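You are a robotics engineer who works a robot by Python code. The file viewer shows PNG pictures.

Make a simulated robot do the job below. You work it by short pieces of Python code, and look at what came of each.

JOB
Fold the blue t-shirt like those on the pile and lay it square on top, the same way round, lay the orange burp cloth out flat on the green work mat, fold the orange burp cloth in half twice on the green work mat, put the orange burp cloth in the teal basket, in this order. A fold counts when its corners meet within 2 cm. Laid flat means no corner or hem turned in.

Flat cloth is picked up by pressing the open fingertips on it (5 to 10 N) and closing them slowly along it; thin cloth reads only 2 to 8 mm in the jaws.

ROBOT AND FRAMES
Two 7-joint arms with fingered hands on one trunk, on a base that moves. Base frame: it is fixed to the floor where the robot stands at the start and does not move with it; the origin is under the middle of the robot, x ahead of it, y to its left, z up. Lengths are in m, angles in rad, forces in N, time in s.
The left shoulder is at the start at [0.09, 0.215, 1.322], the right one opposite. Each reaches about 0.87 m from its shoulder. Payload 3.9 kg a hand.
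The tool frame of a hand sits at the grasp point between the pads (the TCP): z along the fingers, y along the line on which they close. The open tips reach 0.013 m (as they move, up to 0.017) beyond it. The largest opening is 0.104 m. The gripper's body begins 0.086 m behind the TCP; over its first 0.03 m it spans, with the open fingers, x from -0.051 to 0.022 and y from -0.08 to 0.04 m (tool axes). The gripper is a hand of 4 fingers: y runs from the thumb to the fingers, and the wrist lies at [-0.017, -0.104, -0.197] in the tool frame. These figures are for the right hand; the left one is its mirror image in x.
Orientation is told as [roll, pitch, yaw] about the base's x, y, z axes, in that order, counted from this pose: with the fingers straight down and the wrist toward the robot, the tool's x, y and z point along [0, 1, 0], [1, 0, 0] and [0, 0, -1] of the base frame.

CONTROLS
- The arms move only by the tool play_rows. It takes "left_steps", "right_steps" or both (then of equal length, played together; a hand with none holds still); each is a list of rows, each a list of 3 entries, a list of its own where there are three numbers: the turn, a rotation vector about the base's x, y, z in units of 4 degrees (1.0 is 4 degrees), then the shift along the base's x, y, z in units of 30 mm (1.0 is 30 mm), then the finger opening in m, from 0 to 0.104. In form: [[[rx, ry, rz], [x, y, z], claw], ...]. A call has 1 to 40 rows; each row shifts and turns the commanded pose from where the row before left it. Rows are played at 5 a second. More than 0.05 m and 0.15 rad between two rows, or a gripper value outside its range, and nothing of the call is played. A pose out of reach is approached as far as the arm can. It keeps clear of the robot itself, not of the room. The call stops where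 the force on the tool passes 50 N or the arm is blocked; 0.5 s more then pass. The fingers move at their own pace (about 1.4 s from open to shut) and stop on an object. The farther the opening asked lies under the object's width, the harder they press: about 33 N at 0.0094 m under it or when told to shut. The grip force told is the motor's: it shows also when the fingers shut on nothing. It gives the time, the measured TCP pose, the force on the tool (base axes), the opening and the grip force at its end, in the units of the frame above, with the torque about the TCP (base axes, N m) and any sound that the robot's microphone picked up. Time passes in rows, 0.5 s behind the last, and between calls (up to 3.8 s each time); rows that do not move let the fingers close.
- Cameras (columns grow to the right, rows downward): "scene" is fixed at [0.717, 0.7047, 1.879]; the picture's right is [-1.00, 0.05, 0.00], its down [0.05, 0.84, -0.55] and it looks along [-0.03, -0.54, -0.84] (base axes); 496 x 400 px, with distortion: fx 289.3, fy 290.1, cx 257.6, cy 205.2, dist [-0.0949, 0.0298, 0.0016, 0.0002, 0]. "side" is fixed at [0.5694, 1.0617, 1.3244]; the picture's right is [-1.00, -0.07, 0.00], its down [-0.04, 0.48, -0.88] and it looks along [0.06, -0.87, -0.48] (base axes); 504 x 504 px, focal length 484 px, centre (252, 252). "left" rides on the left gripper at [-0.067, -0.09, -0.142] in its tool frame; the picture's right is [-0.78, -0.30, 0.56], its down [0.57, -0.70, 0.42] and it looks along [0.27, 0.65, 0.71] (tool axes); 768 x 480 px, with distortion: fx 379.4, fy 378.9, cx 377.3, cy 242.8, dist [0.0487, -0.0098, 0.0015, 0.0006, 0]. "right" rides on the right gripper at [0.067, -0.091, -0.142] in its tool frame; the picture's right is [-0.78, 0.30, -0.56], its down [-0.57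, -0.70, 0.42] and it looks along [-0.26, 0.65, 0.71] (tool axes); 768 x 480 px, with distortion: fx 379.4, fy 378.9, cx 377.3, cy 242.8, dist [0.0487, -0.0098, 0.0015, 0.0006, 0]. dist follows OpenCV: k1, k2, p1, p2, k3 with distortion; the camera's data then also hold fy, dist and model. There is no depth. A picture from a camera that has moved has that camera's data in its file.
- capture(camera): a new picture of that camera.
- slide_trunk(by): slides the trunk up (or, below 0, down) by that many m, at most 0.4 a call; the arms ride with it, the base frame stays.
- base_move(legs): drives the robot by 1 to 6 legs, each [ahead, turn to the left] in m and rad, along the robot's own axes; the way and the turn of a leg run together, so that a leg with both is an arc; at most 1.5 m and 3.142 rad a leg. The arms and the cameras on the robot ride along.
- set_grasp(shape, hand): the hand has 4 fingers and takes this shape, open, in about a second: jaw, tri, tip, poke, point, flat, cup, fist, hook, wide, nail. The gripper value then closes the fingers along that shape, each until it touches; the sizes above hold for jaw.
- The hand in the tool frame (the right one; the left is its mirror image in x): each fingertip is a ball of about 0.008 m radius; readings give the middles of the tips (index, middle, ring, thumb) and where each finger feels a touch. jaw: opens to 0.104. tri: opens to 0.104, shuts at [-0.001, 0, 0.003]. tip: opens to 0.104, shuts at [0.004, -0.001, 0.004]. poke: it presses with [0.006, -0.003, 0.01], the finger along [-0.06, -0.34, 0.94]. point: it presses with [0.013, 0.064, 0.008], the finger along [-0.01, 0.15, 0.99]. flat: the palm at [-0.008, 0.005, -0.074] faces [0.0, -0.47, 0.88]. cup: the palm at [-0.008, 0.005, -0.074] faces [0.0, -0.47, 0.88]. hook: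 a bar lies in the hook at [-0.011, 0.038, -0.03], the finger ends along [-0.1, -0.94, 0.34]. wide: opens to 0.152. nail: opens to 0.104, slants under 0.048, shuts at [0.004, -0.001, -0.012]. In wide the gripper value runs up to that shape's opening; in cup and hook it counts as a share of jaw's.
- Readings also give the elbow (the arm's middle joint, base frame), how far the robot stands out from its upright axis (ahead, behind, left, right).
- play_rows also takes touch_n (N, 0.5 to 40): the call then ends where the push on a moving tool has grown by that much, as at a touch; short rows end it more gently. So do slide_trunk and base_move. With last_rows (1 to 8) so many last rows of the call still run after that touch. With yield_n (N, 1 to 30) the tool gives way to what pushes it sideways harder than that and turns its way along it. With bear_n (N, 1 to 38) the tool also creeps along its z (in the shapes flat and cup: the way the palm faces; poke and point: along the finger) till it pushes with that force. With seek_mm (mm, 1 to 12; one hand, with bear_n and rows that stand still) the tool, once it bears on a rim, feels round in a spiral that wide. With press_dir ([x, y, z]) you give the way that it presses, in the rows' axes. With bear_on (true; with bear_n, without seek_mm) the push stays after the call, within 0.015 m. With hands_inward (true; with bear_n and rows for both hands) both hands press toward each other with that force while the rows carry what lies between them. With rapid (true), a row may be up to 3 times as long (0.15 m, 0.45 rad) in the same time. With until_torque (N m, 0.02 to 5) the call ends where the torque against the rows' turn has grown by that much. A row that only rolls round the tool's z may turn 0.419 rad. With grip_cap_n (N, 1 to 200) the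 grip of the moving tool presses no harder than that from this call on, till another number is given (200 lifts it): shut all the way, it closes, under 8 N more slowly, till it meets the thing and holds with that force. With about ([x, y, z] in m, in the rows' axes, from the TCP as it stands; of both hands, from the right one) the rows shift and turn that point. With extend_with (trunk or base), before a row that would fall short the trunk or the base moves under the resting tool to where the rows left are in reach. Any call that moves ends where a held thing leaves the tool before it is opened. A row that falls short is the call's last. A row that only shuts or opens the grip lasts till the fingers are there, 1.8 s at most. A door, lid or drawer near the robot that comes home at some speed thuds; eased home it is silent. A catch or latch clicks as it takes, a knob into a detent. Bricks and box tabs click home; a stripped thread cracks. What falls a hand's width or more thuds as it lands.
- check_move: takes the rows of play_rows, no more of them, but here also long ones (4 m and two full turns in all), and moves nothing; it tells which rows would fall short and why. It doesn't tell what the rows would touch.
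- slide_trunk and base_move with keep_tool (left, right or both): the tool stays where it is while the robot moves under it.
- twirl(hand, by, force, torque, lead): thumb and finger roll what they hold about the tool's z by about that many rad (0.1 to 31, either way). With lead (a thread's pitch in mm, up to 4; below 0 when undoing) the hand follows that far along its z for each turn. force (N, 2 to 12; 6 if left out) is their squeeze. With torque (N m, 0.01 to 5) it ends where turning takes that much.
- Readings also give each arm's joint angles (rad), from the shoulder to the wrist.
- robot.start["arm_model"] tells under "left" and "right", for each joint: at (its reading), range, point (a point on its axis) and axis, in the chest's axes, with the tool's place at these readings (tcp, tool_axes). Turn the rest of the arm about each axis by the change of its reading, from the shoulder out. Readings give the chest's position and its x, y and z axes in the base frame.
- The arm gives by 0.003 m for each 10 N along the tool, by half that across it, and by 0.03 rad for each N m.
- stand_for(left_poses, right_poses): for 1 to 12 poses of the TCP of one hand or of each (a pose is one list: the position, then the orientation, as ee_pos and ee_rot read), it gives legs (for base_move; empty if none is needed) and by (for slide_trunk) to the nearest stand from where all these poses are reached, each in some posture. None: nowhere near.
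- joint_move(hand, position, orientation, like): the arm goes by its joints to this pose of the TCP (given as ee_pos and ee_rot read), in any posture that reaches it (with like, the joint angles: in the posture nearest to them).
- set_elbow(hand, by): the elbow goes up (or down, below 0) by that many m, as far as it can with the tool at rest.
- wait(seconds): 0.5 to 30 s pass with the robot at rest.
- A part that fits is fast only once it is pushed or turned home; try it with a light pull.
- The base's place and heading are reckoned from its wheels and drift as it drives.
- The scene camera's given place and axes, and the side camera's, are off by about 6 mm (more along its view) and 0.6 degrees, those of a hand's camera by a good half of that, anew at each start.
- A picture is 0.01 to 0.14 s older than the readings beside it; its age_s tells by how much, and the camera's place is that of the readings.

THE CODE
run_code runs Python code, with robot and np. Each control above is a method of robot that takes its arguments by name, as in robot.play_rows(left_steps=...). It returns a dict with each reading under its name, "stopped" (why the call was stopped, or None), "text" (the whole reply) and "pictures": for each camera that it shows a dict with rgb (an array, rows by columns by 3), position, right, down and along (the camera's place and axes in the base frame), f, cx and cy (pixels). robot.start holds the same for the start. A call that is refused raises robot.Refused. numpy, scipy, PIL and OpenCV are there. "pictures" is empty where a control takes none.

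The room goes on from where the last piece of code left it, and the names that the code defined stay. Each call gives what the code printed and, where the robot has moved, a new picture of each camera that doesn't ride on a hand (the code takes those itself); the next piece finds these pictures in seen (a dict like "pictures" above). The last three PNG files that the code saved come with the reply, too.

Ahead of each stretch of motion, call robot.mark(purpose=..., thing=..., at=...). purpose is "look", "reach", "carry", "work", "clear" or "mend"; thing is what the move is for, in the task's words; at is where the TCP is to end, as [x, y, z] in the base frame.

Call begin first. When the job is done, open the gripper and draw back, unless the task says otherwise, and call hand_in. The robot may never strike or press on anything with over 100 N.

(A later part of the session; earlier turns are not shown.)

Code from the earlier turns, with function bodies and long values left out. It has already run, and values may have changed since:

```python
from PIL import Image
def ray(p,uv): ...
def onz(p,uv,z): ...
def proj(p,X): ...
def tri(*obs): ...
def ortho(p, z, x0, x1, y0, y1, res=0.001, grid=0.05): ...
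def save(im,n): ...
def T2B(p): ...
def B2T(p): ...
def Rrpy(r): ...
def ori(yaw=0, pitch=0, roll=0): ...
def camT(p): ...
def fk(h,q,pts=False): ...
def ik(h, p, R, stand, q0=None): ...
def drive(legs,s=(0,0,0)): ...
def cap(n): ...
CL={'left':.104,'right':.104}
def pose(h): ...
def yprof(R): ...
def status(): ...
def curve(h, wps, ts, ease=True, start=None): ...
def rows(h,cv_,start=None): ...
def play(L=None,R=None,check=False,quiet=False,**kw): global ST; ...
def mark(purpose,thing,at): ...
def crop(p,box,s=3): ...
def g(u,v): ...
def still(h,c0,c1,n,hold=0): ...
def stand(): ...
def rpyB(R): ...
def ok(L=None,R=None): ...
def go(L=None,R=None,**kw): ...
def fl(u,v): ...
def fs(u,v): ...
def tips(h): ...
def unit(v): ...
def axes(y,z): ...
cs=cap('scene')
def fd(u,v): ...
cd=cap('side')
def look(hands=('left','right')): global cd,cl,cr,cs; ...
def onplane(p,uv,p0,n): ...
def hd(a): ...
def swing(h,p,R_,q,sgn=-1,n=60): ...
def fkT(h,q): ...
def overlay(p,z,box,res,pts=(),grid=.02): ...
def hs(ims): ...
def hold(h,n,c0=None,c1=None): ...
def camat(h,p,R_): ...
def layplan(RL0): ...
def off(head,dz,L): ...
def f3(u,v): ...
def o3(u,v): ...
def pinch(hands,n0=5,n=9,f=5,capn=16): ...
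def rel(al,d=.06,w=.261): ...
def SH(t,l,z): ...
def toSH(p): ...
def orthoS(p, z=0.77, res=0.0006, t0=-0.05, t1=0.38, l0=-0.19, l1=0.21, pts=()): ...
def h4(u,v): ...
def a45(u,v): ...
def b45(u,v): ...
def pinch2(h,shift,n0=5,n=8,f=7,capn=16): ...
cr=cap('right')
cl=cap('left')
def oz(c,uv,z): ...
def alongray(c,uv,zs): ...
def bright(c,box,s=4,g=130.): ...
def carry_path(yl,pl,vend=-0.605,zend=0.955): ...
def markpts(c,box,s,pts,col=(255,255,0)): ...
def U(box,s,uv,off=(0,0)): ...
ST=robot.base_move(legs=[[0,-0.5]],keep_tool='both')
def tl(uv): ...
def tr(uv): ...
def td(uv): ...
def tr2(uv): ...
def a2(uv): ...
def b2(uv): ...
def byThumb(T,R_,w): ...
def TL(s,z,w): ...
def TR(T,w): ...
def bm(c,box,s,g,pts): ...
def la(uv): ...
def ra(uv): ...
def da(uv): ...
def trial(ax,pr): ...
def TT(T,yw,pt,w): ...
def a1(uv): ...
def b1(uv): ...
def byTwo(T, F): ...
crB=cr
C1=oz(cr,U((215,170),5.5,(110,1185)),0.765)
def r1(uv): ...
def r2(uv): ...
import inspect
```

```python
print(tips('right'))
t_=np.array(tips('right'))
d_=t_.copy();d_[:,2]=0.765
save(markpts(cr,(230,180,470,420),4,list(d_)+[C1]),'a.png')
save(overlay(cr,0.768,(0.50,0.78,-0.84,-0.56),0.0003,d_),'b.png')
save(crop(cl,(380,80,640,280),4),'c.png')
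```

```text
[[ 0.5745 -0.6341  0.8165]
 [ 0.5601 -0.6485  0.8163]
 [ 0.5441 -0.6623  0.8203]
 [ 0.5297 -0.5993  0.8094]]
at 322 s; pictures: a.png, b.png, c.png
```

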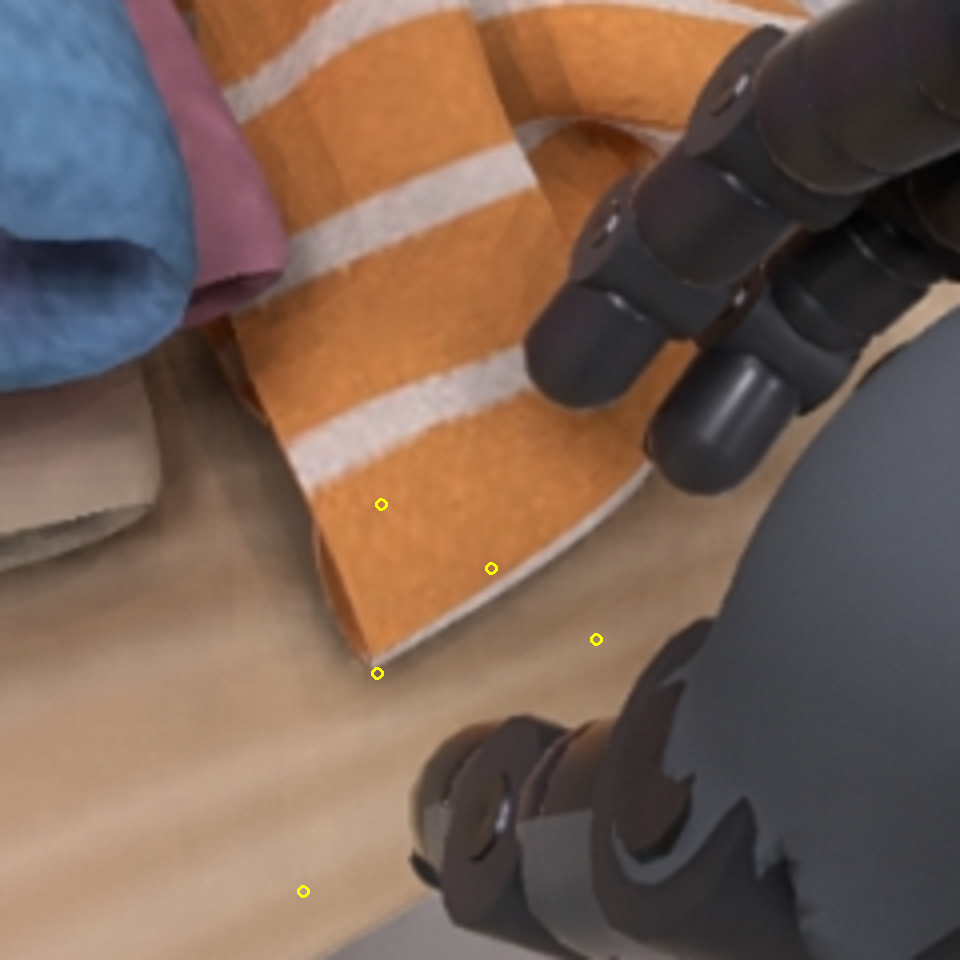

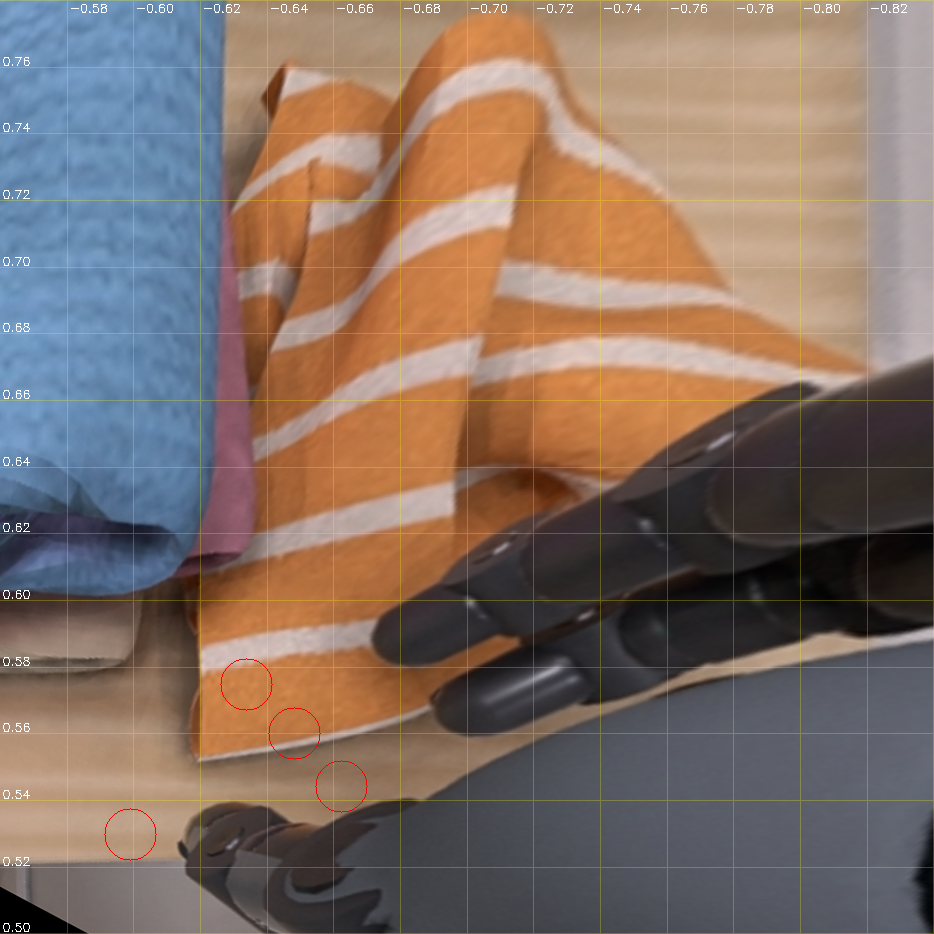

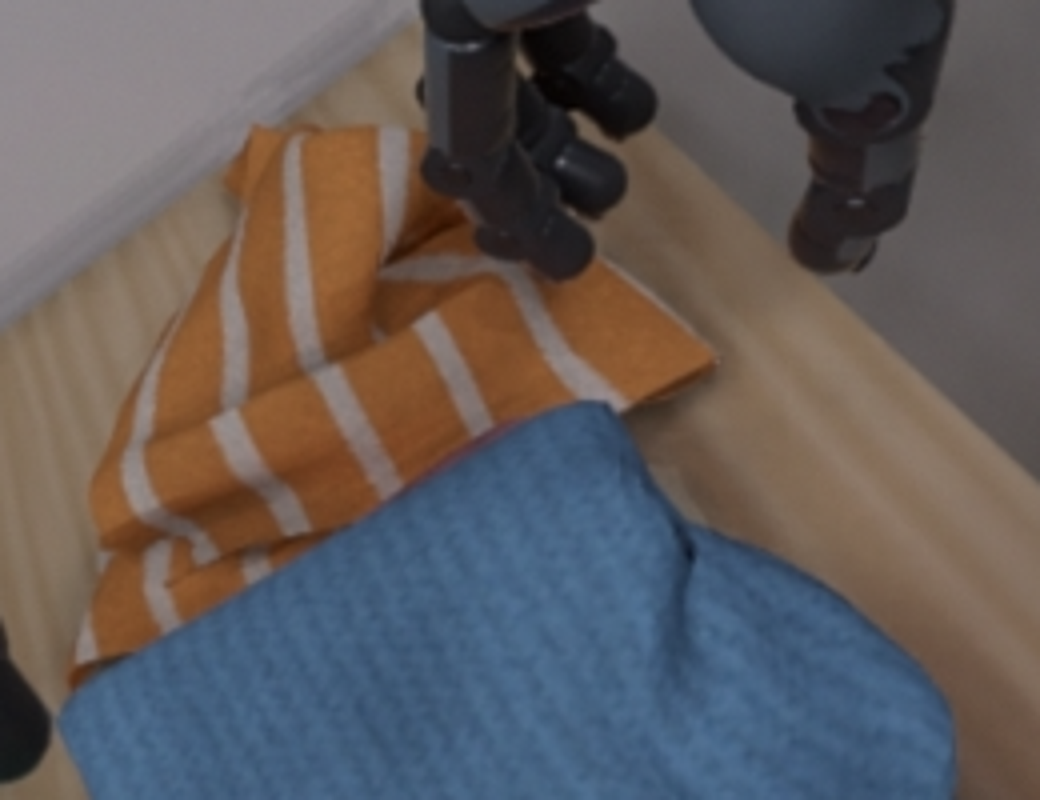

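```python
mark('reach','orange burp cloth',[0.553,-0.621,0.772])
R_=ori(-48,8)
cv=curve('right',[([0.553,-0.621,0.780],R_,0.04)],[4])
go(R=cv)
pinch(['right'],n0=5,n=8,f=5,capn=16)
look()
print(tips('right'))
save(crop(cr,(230,130,530,430),3),'a.png')
save(crop(cl,(380,80,640,280),4),'c.png')
```

```text
t 322.7 stopped None
left [ 0.6886 -0.4387  0.9546] ypr [-85.1   5.4   0.2] F [ 0.3  0.1 -0.4] w 0.0384 gf 0.0 elb [0.69 0.03 1.16] q [1.063, 0.988, -1.218, 2.061, 1.021, -0.78, 0.443]
right [ 0.5506 -0.6204  0.7813] ypr [-48.2   7.9  -0. ] F [-0.   0.8 -1.1] w 0.0385 gf 0.0 elb [ 0.11 -0.55  0.98] q [0.005, 0.705, -0.686, 1.95, -0.218, -1.164, 1.285]
t 327.1 stopped stopped in row 15 (right hand): the held thing left the tool; the commanded pose is now the measured one
left [ 0.6885 -0.4384  0.9547] ypr [-85.1   5.4   0.2] F [0.1 0.5 0.5] w 0.0384 gf 0.1 elb [0.69 0.03 1.16] q [1.063, 0.988, -1.218, 2.061, 1.021, -0.78, 0.443]
right [ 0.5532 -0.6206  0.7734] ypr [-48.1   8.3   0. ] F [ 0.5 -0.9  6. ] w 0.0003 gf 0.1 elb [ 0.1  -0.56  0.97] q [0.007, 0.693, -0.689, 1.922, -0.234, -1.143, 1.29]
right [[0.008, 0.0065, 0.0052], [-0.0103, 0.0064, 0.0039], [-0.0304, 0.0023, 0.0016], [-0.0004, -0.0022, 0.0025]] [-0.12, 0.06, 3.35]
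[[ 0.564  -0.6206  0.7692]
 [ 0.5502 -0.6327  0.7705]
 [ 0.5323 -0.6428  0.7721]
 [ 0.5517 -0.6196  0.7706]]
at 327 s; pictures: scene, side, a.png, c.png
```

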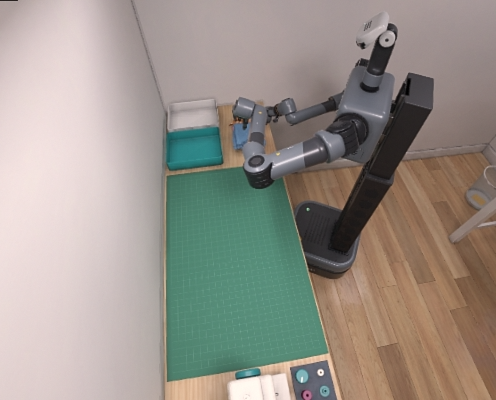

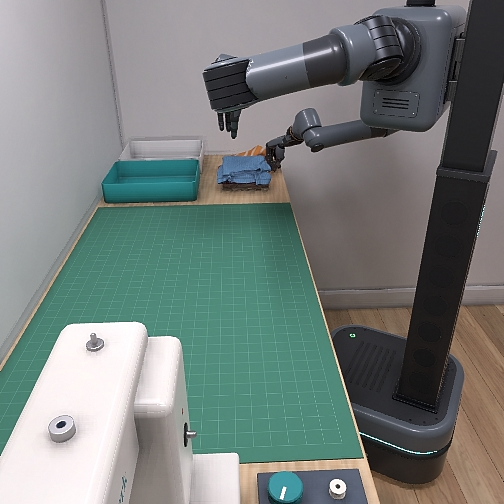

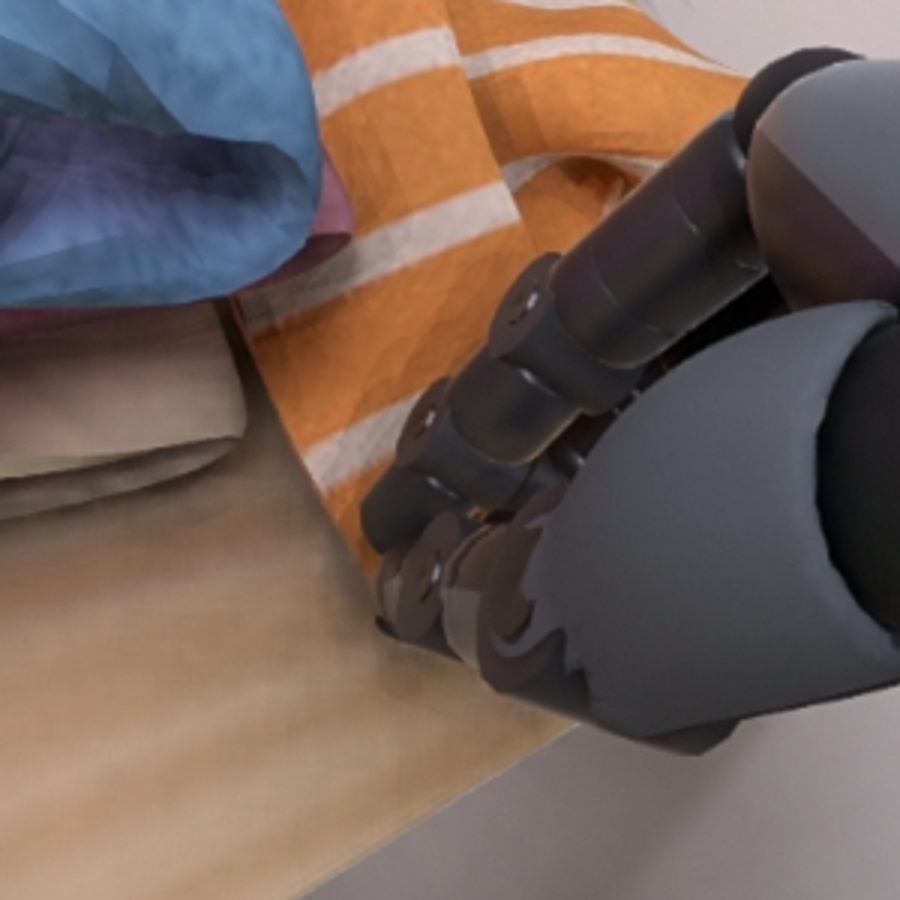

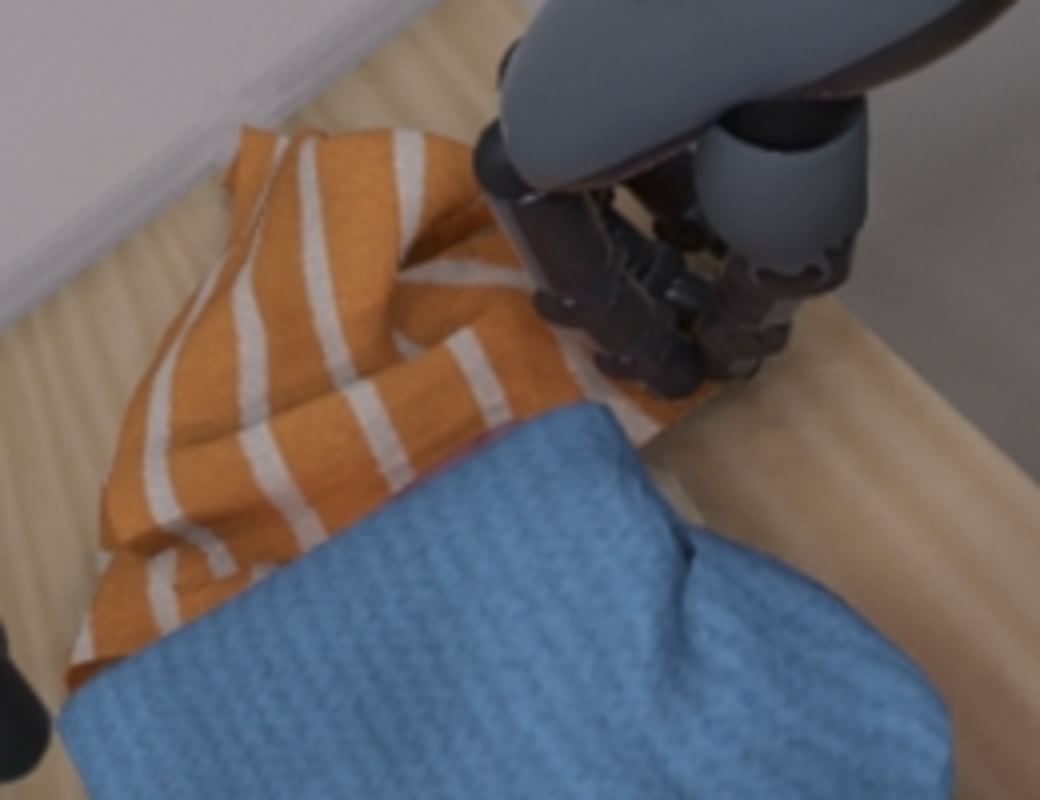

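```python
print(ST['text'])
print(CL)
save(bright(cr,(310,250,430,370),8,0.6),'a.png')
save(bright(cl,(510,130,600,210),10,0.6),'c.png')
```

```text
clock: 327.1
left_ee_pos: [0.7317, -0.3616, 0.9547]
left_ee_rot: [0.004, -0.094, -1.377]
left_force: [0.0, 0.5, 0.5]
left_mean force: [-0.02, 0.09, 0.09]
left_torque: [0.0, 0.0, -0.02]
left_grip_width: 0.0384
left_gripper_force: 0.1
left_shape: jaw
left_fingertips: [[-0.0089, 0.0285, 0.0039], [0.011, 0.0278, 0.004], [0.0315, 0.0281, 0.0017], [0.0001, -0.0287, 0.0024]]
left_joint angles: [1.063, 0.988, -1.218, 2.061, 1.021, -0.78, 0.443]
left_elbow: [0.6783, 0.1086, 1.1649]
right_ee_pos: [0.6169, -0.5574, 0.7734]
right_ee_rot: [0.0, -0.144, -0.731]
right_force: [0.6, -0.8, 6.0]
right_mean force: [-0.12, 0.06, 3.35]
right_torque: [-0.01, -0.06, -0.02]
right_grip_width: 0.0003
right_gripper_force: 0.1
right_shape: jaw
right_fingertips: [[0.008, 0.0065, 0.0052], [-0.0103, 0.0064, 0.0039], [-0.0304, 0.0023, 0.0016], [-0.0004, -0.0022, 0.0025]]
right_joint angles: [0.007, 0.693, -0.689, 1.922, -0.234, -1.143, 1.29]
right_elbow: [0.1642, -0.5418, 0.9746]
right joints allow a turn about the tool's z of: [1.745, -1.396]
trunk travel left (down, up): [-0.662, 0.278]
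robot x, y, heading: [0.2375, -0.1459, -0.412]
stands out: [0.61, 0.241, 0.471, 0.473]
chest position: [0.2368, -0.1435, 1.2094]
chest axes: [[0.917, -0.3989, 0.0004], [0.3989, 0.917, -0.0002], [-0.0002, 0.0003, 1.0]]
stopped in row 15 (right hand): the held thing left the tool; the commanded pose is now the measured one
{'left': np.float64(0.04), 'right': np.float64(0.0)}
at 327 s; pictures: a.png, c.png
```

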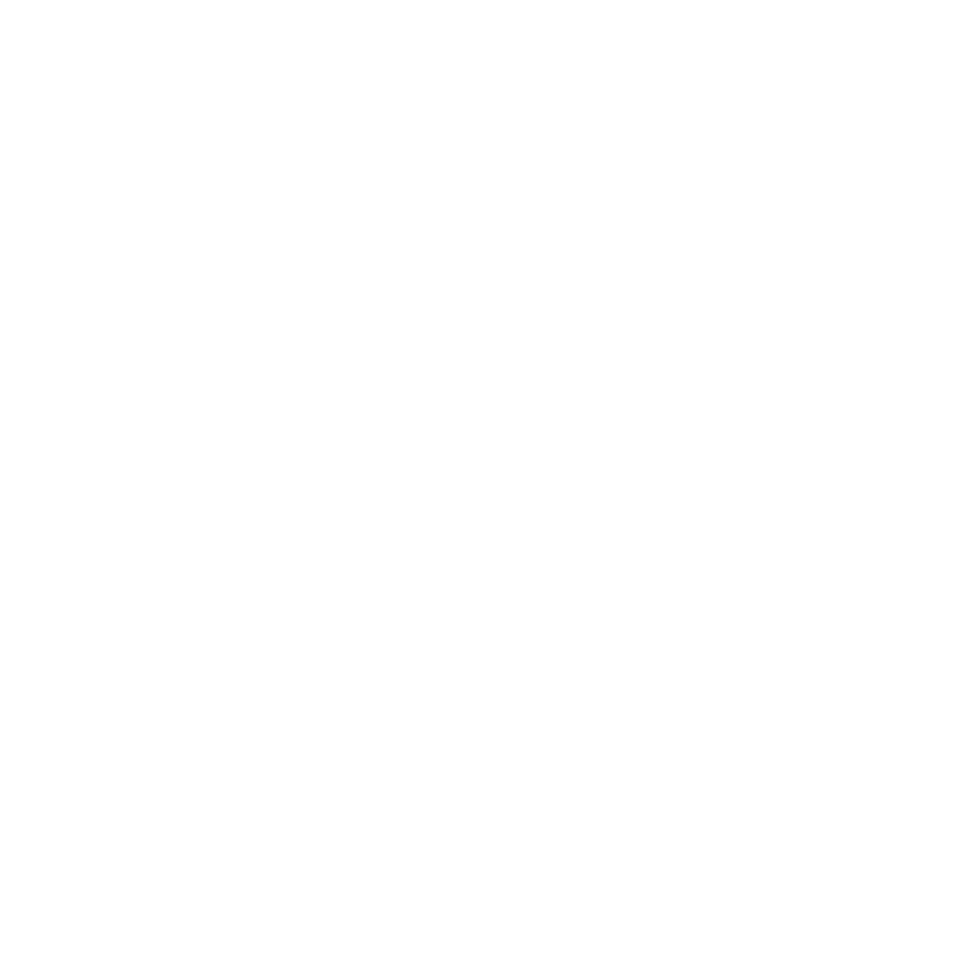

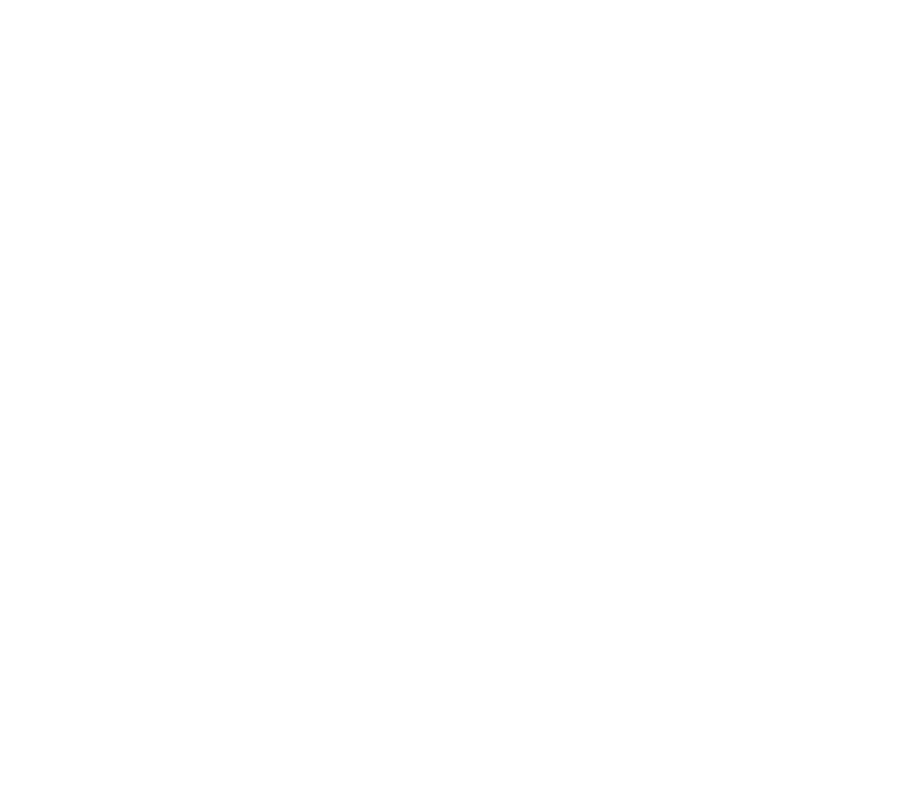

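```python
mark('carry','orange burp cloth',[0.553,-0.63,0.81])
p,R_=pose('right')
cv=curve('right',[(p,R_,0),(p+[0,-0.004,0.033],R_,0)],[1,6])
go(R=cv)
print(ST['right_fingertips'])
look()
save(crop(cr,(230,130,530,430),3),'a.png')
save(crop(cl,(380,80,640,280),4),'c.png')
```

```text
t 328.8 stopped None
left [ 0.6887 -0.4387  0.9545] ypr [-85.1   5.4   0.2] F [-0.3 -1.  -0.8] w 0.0384 gf 0.0 elb [0.69 0.03 1.16] q [1.063, 0.988, -1.218, 2.061, 1.023, -0.78, 0.443]
right [ 0.5531 -0.6244  0.8039] ypr [-48.    8.1  -0.1] F [-0.9 -0.5 -0.5] w 0.0003 gf 15.4 elb [ 0.11 -0.56  0.98] q [0.014, 0.717, -0.651, 2.004, -0.176, -1.21, 1.241]
[[0.0075, 0.0057, 0.0039], [-0.0109, 0.0034, 0.0043], [-0.0298, 0.0042, 0.0003], [-0.0008, -0.0041, 0.0014]]
at 330 s; pictures: scene, side, a.png, c.png
```

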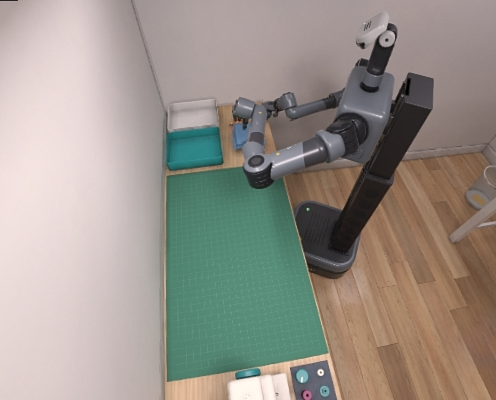

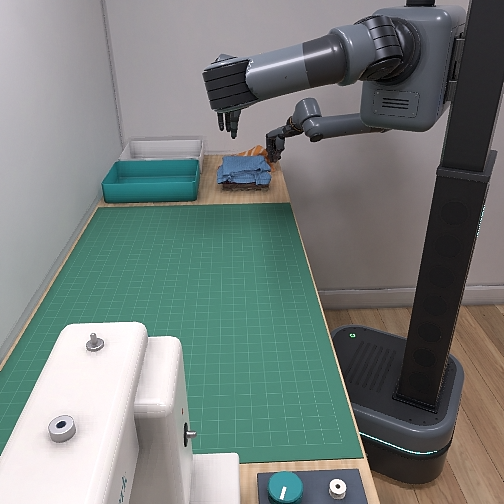

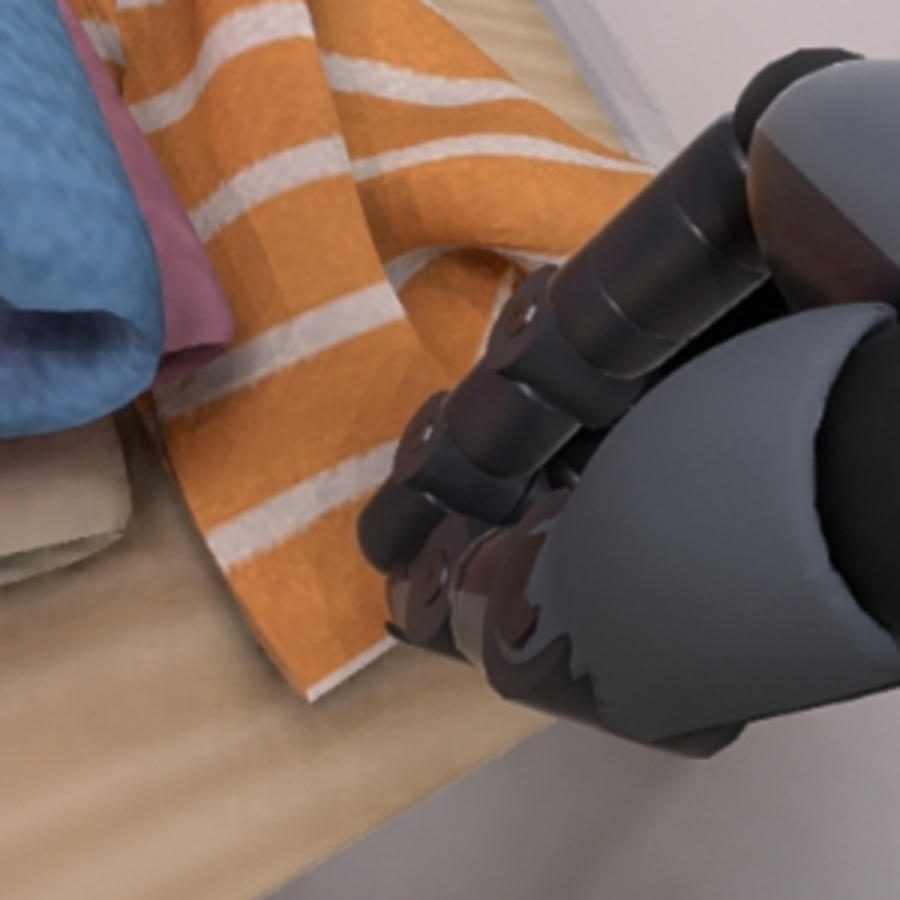

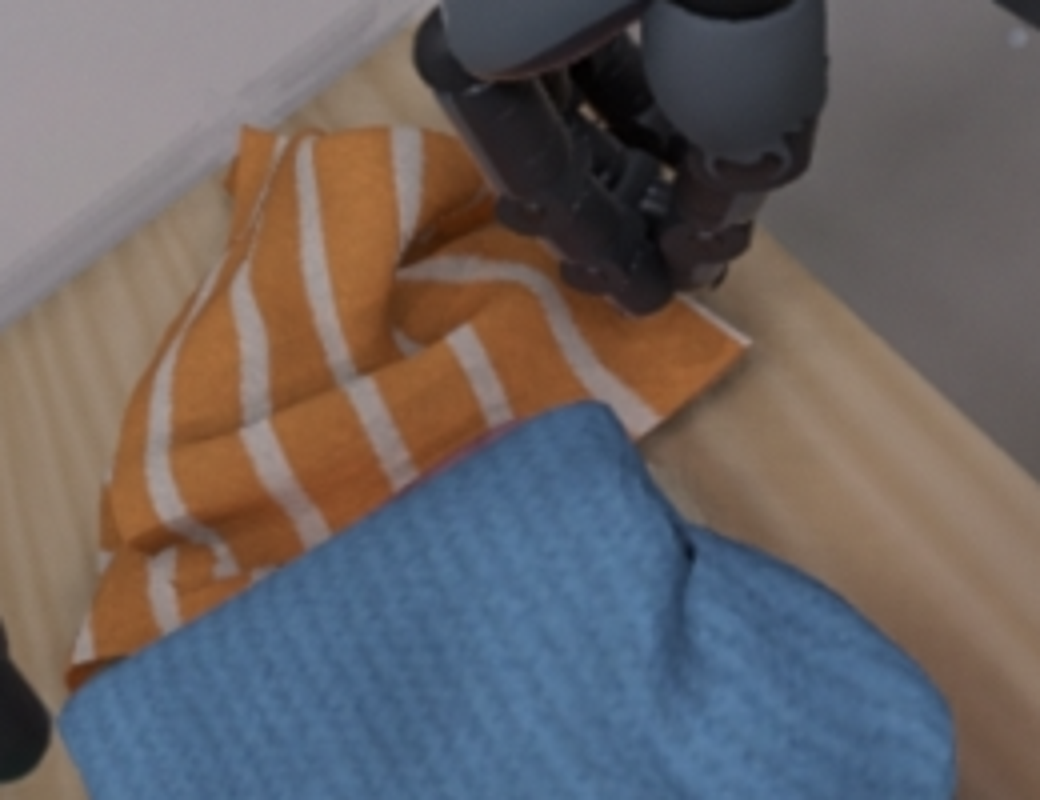

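```python
a=U((230,130,530,430),3,(310,702));b=U((380,80,640,280),4,(752,343))
print(tri((cr,a),(cl,b)),oz(cr,a,0.763),oz(cl,b,0.763))
save(overlay(cr,0.764,(0.50,0.68,-0.74,-0.56),0.0002),'b.png')
save(crop(cr,(260,230,390,380),7),'a.png')
```

```text
(array([ 0.5481, -0.6285,  0.7594]), [array([ 2. , -2.1]), array([1.3, 0.8])]) [ 0.5471 -0.6241  0.763 ] [ 0.5492 -0.6272  0.763 ]
at 330 s; pictures: b.png, a.png
```

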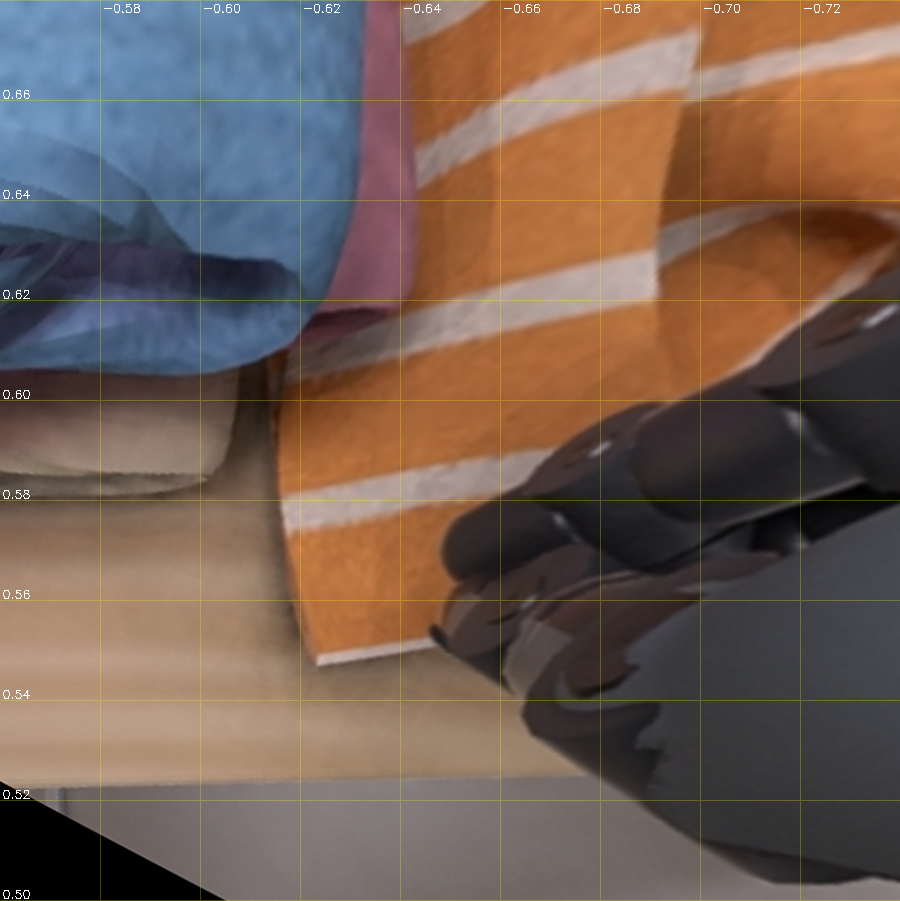

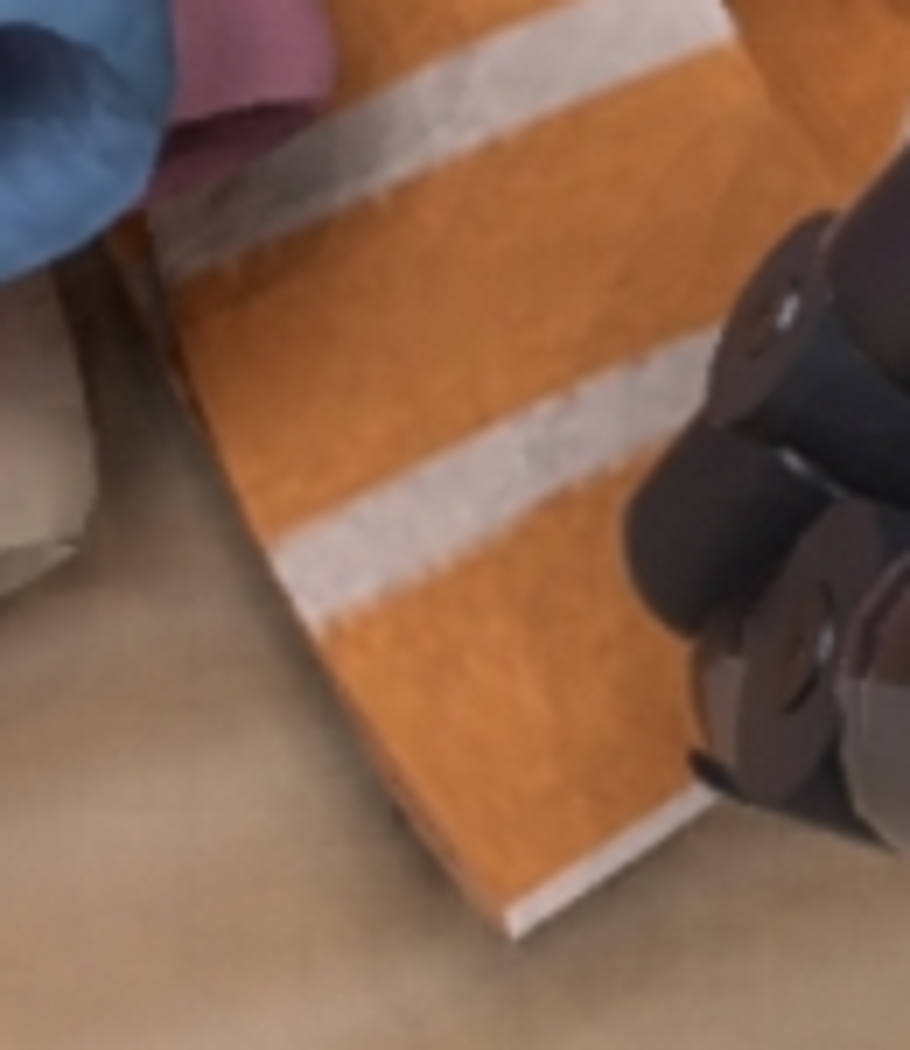

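```python
def pinch3(specs,n0=4,n=9,f=6,capn=16,dl=0.003):
    # specs: {hand: yaw}; pitch follows the opening so that thumb and fingers both stay down
    a_={}
    for h,yw in specs.items():
        p,R_=pose(h);c0=CL[h]
        cv_=hold(h,n0)
        for k in range(1,n+1):
            w=c0*(1-k/n);cv_.append((p,ori(yw,ppitch(w,dl)),w))
        cv_+= [cv_[-1]]*2
        a_[h]=cv_
    play(a_.get('left'),a_.get('right'),bear_n=f,grip_cap_n=capn)
    for h in specs: print(h,ST[h+'_fingertips'],ST.get(h+'_mean force'),[l for l in ST['text'].split('\n') if 'touch' in l])
def ppitch(w,dl=0.003): return min(13,np.degrees(np.arcsin((dl+0.0015)/(w+0.016))))
C1=np.array([0.5475,-0.624,0.763]);yw=-45;w=0.046
c_=C1+0.007*hd(yw)
print(hd(yw),c_,ppitch(w))
mark('mend','orange burp cloth',[c_[0],c_[1],0.773])
R_=ori(yw,ppitch(w))
cv=curve('right',[([c_[0],c_[1],0.800],R_,w),([c_[0],c_[1],0.779],R_,w)],[3,6])
go(R=cv)
print(tips('right'))
cr=cap('right');save(crop(cr,(230,130,530,430),3),'b.png')
pinch3({'right':yw})
look()
print(tips('right'))
save(crop(cr,(230,130,530,430),3),'a.png')
save(crop(cl,(380,80,640,280),4),'c.png')
```

```text
[ 0.7071 -0.7071  0.    ] [ 0.5524 -0.6289  0.763 ] 4.162224509871417
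t 332.0 stopped None
left [ 0.6887 -0.4387  0.9545] ypr [-85.1   5.4   0.2] F [-0.3 -1.  -0.9] w 0.0384 gf 0.0 elb [0.69 0.03 1.16] q [1.063, 0.988, -1.218, 2.061, 1.021, -0.78, 0.443]
right [ 0.5535 -0.6311  0.779 ] ypr [-45.1   4.4  -0.2] F [ 0.6  0.1 -0.9] w 0.0454 gf 0.0 elb [ 0.11 -0.57  0.98] q [0.031, 0.726, -0.648, 1.939, -0.077, -1.145, 1.173]
[[ 0.5829 -0.6454  0.7775]
 [ 0.5682 -0.661   0.7772]
 [ 0.5522 -0.6748  0.78  ]
 [ 0.5306 -0.6087  0.7744]]
t 335.5 stopped None
left [ 0.6885 -0.4384  0.9546] ypr [-85.1   5.4   0.2] F [ 0.3 -0.  -0.1] w 0.0384 gf 0.0 elb [0.69 0.03 1.16] q [1.063, 0.988, -1.218, 2.061, 1.021, -0.78, 0.445]
right [ 0.5554 -0.6309  0.7696] ypr [-44.9  13.2   0.5] F [ 1.1 -0.4  5.3] w 0.0059 gf 15.8 elb [ 0.1  -0.55  0.97] q [-0.047, 0.693, -0.66, 1.888, -0.34, -1.0, 1.299]
right [[0.0065, 0.0072, 0.002], [-0.0112, 0.0075, 0.0024], [-0.0302, 0.0066, 0.0006], [0.0008, 0.0013, -0.0009]] [-1.27, 1.14, 6.37] []
[[ 0.5653 -0.6316  0.7693]
 [ 0.5531 -0.6444  0.7689]
 [ 0.5388 -0.657   0.7703]
 [ 0.5567 -0.6311  0.7708]]
at 336 s; pictures: scene, side, b.png, a.png, c.png
```

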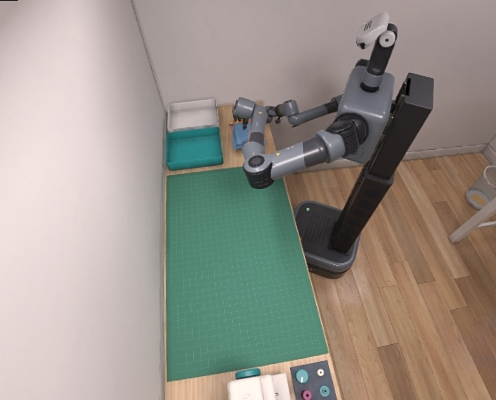

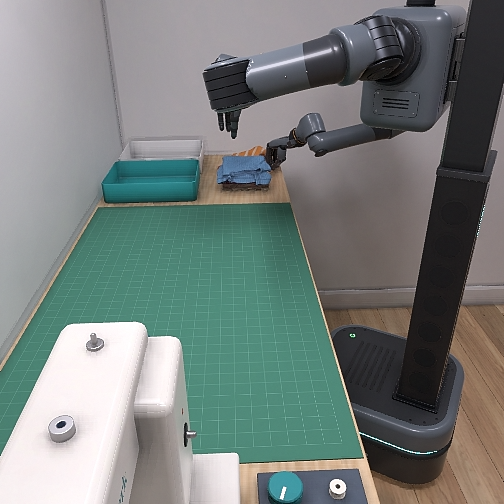

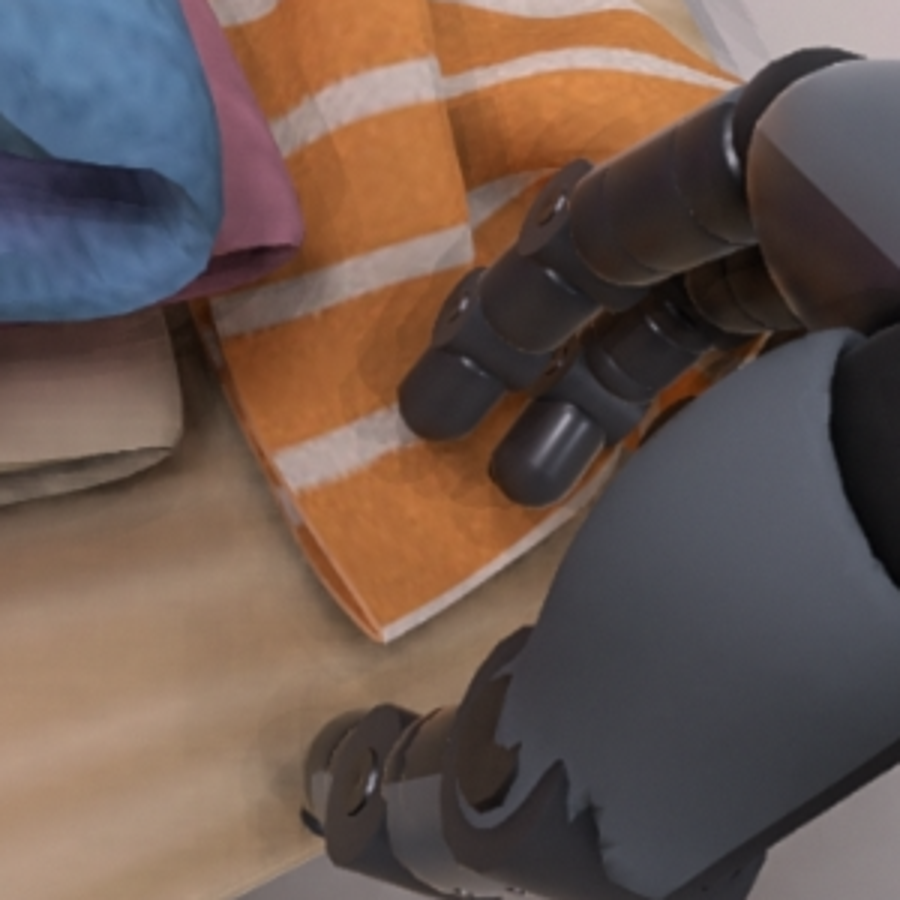

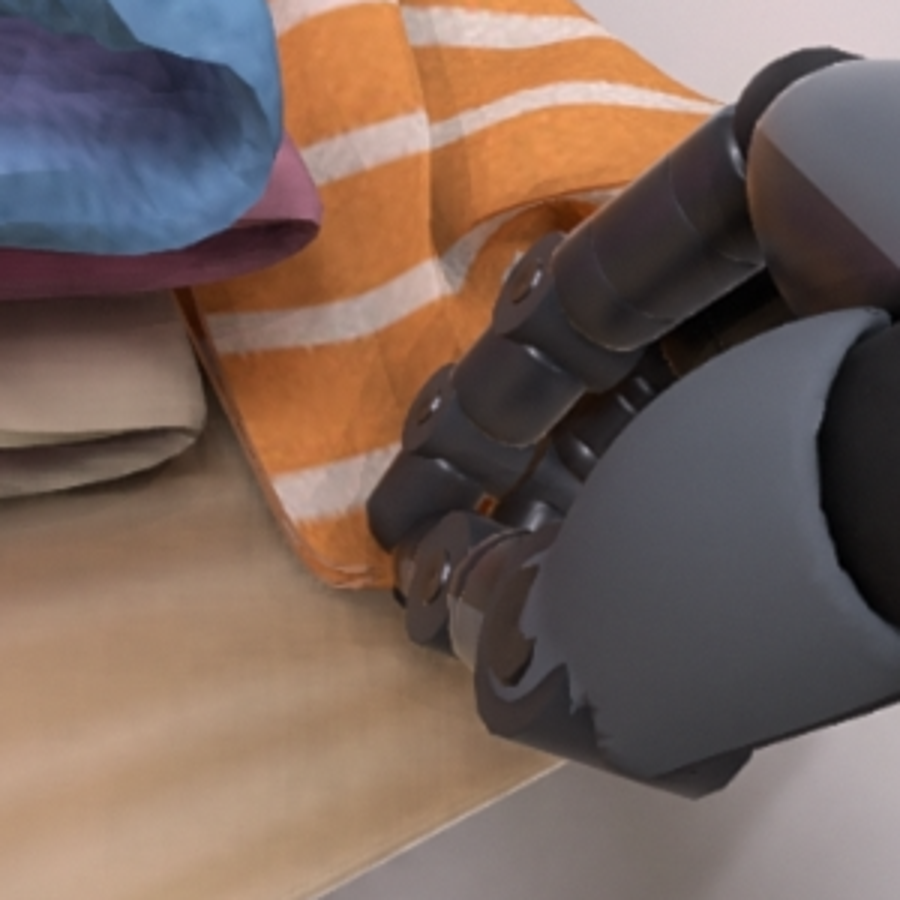

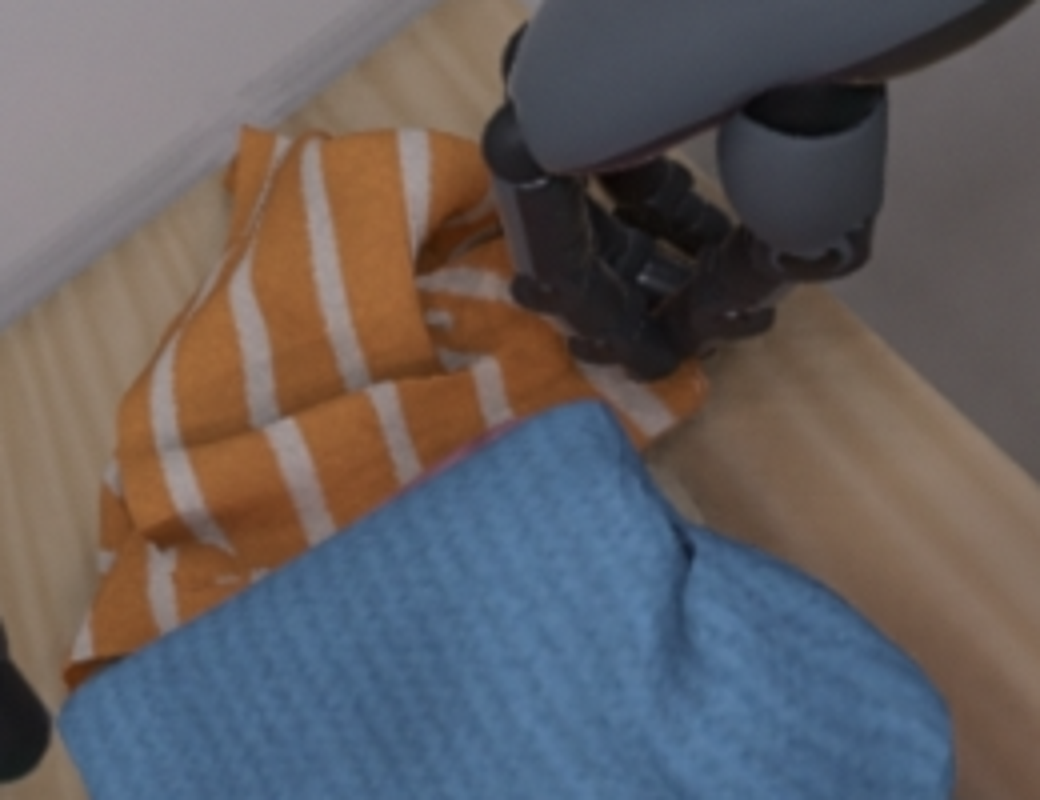

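```python
mark('carry','orange burp cloth',[0.63,-0.70,1.12])
cv=curve('right',[([0.565,-0.650,0.83],ori(-45,15),0),([0.60,-0.685,0.95],ori(-42,22),0),([0.63,-0.70,1.12],ori(-35,35),0)],[4,9,16])
go(R=cv)
look()
save(cr['rgb'],'a.png');save(cl['rgb'],'c.png');save(crop(cd,(150,0,400,220),4),'b.png')
```

```text
t 336.8 stopped stopped in row 4 (right hand): the held thing left the tool; the commanded pose is now the measured one
left [ 0.6886 -0.4387  0.9547] ypr [-85.1   5.4   0.2] F [-0.3  0.  -0.5] w 0.0384 gf 0.1 elb [0.69 0.03 1.17] q [1.063, 0.988, -1.218, 2.061, 1.023, -0.78, 0.443]
right [ 0.5579 -0.6422  0.7995] ypr [-44.7  13.9  -0.1] F [-0.2  0.2 -0.3] w 0.0 gf 11.4 elb [ 0.09 -0.56  0.98] q [-0.035, 0.712, -0.621, 1.95, -0.288, -1.047, 1.241]
at 337 s; pictures: scene, side, a.png, c.png, b.png
```

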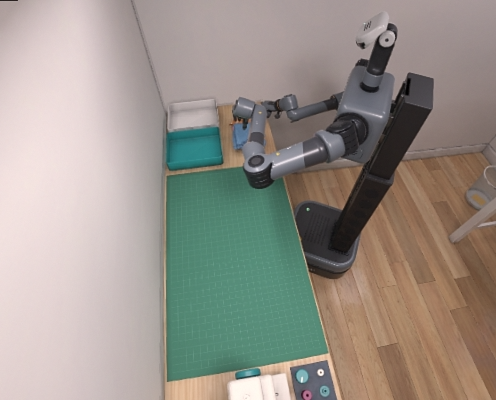

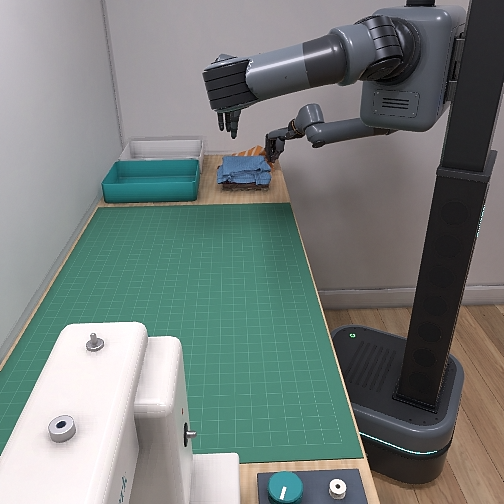

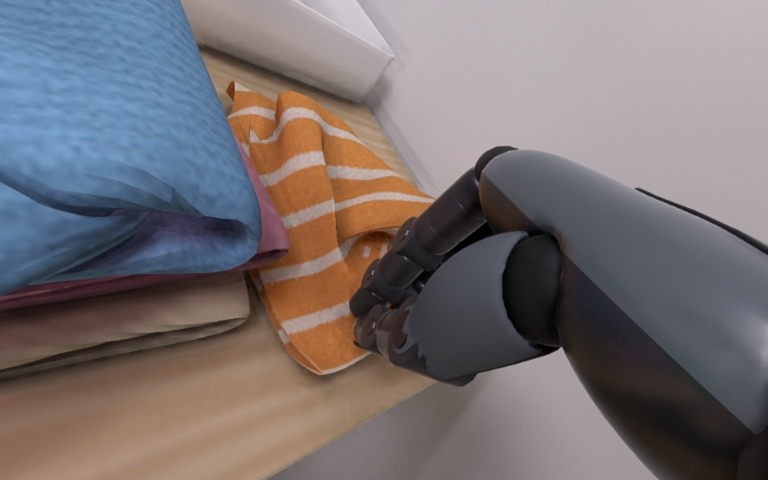

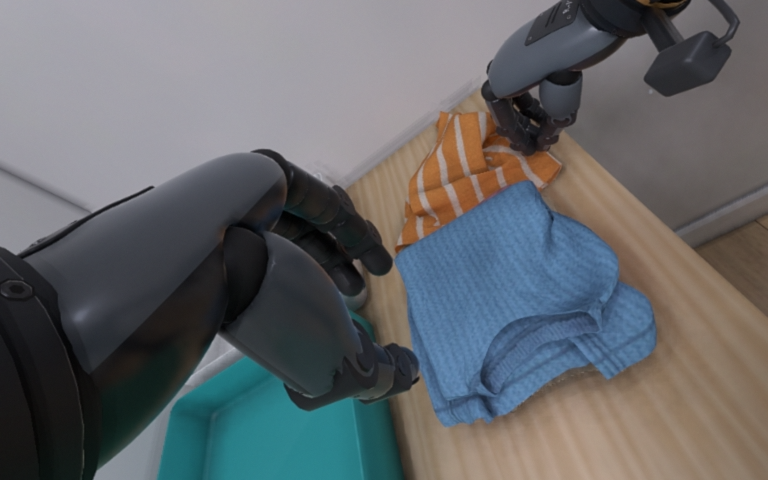

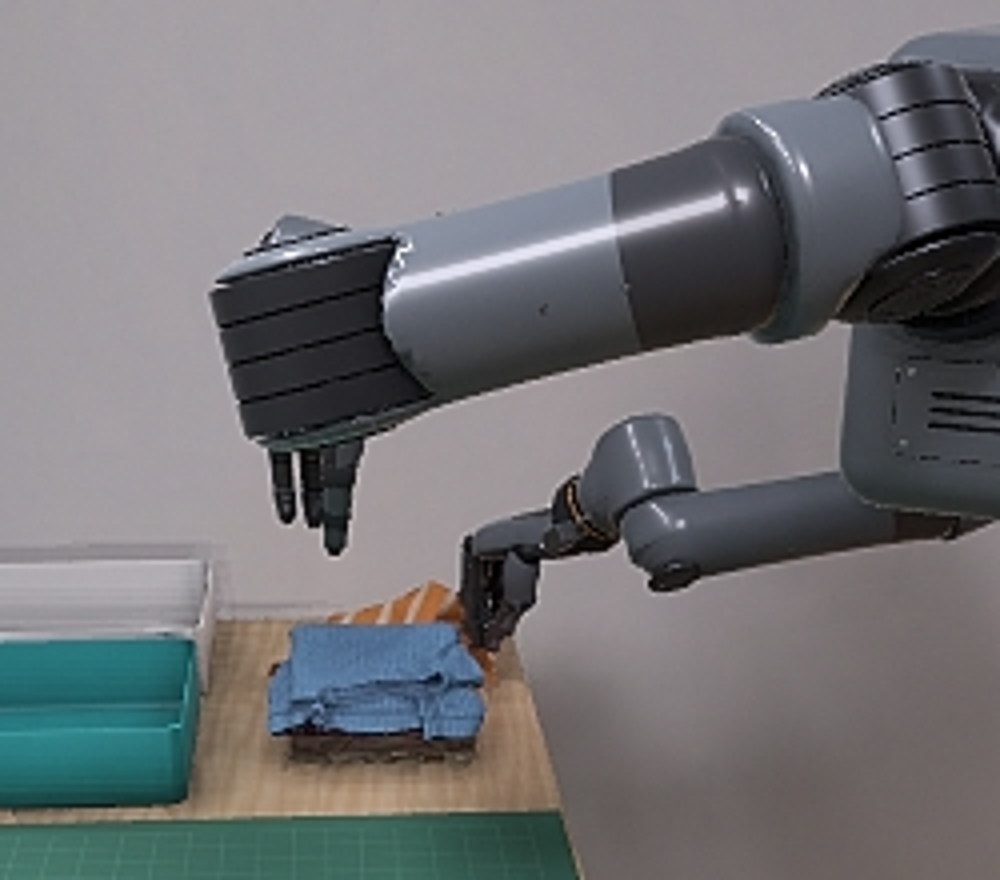

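```python
save(crop(cr,(210,160,450,400),4),'a.png')
save(crop(cl,(380,80,600,280),5),'c.png')
save(overlay(cr,0.766,(0.50,0.78,-0.84,-0.56),0.0003),'b.png')
```

```text
at 337 s; pictures: a.png, c.png, b.png
```

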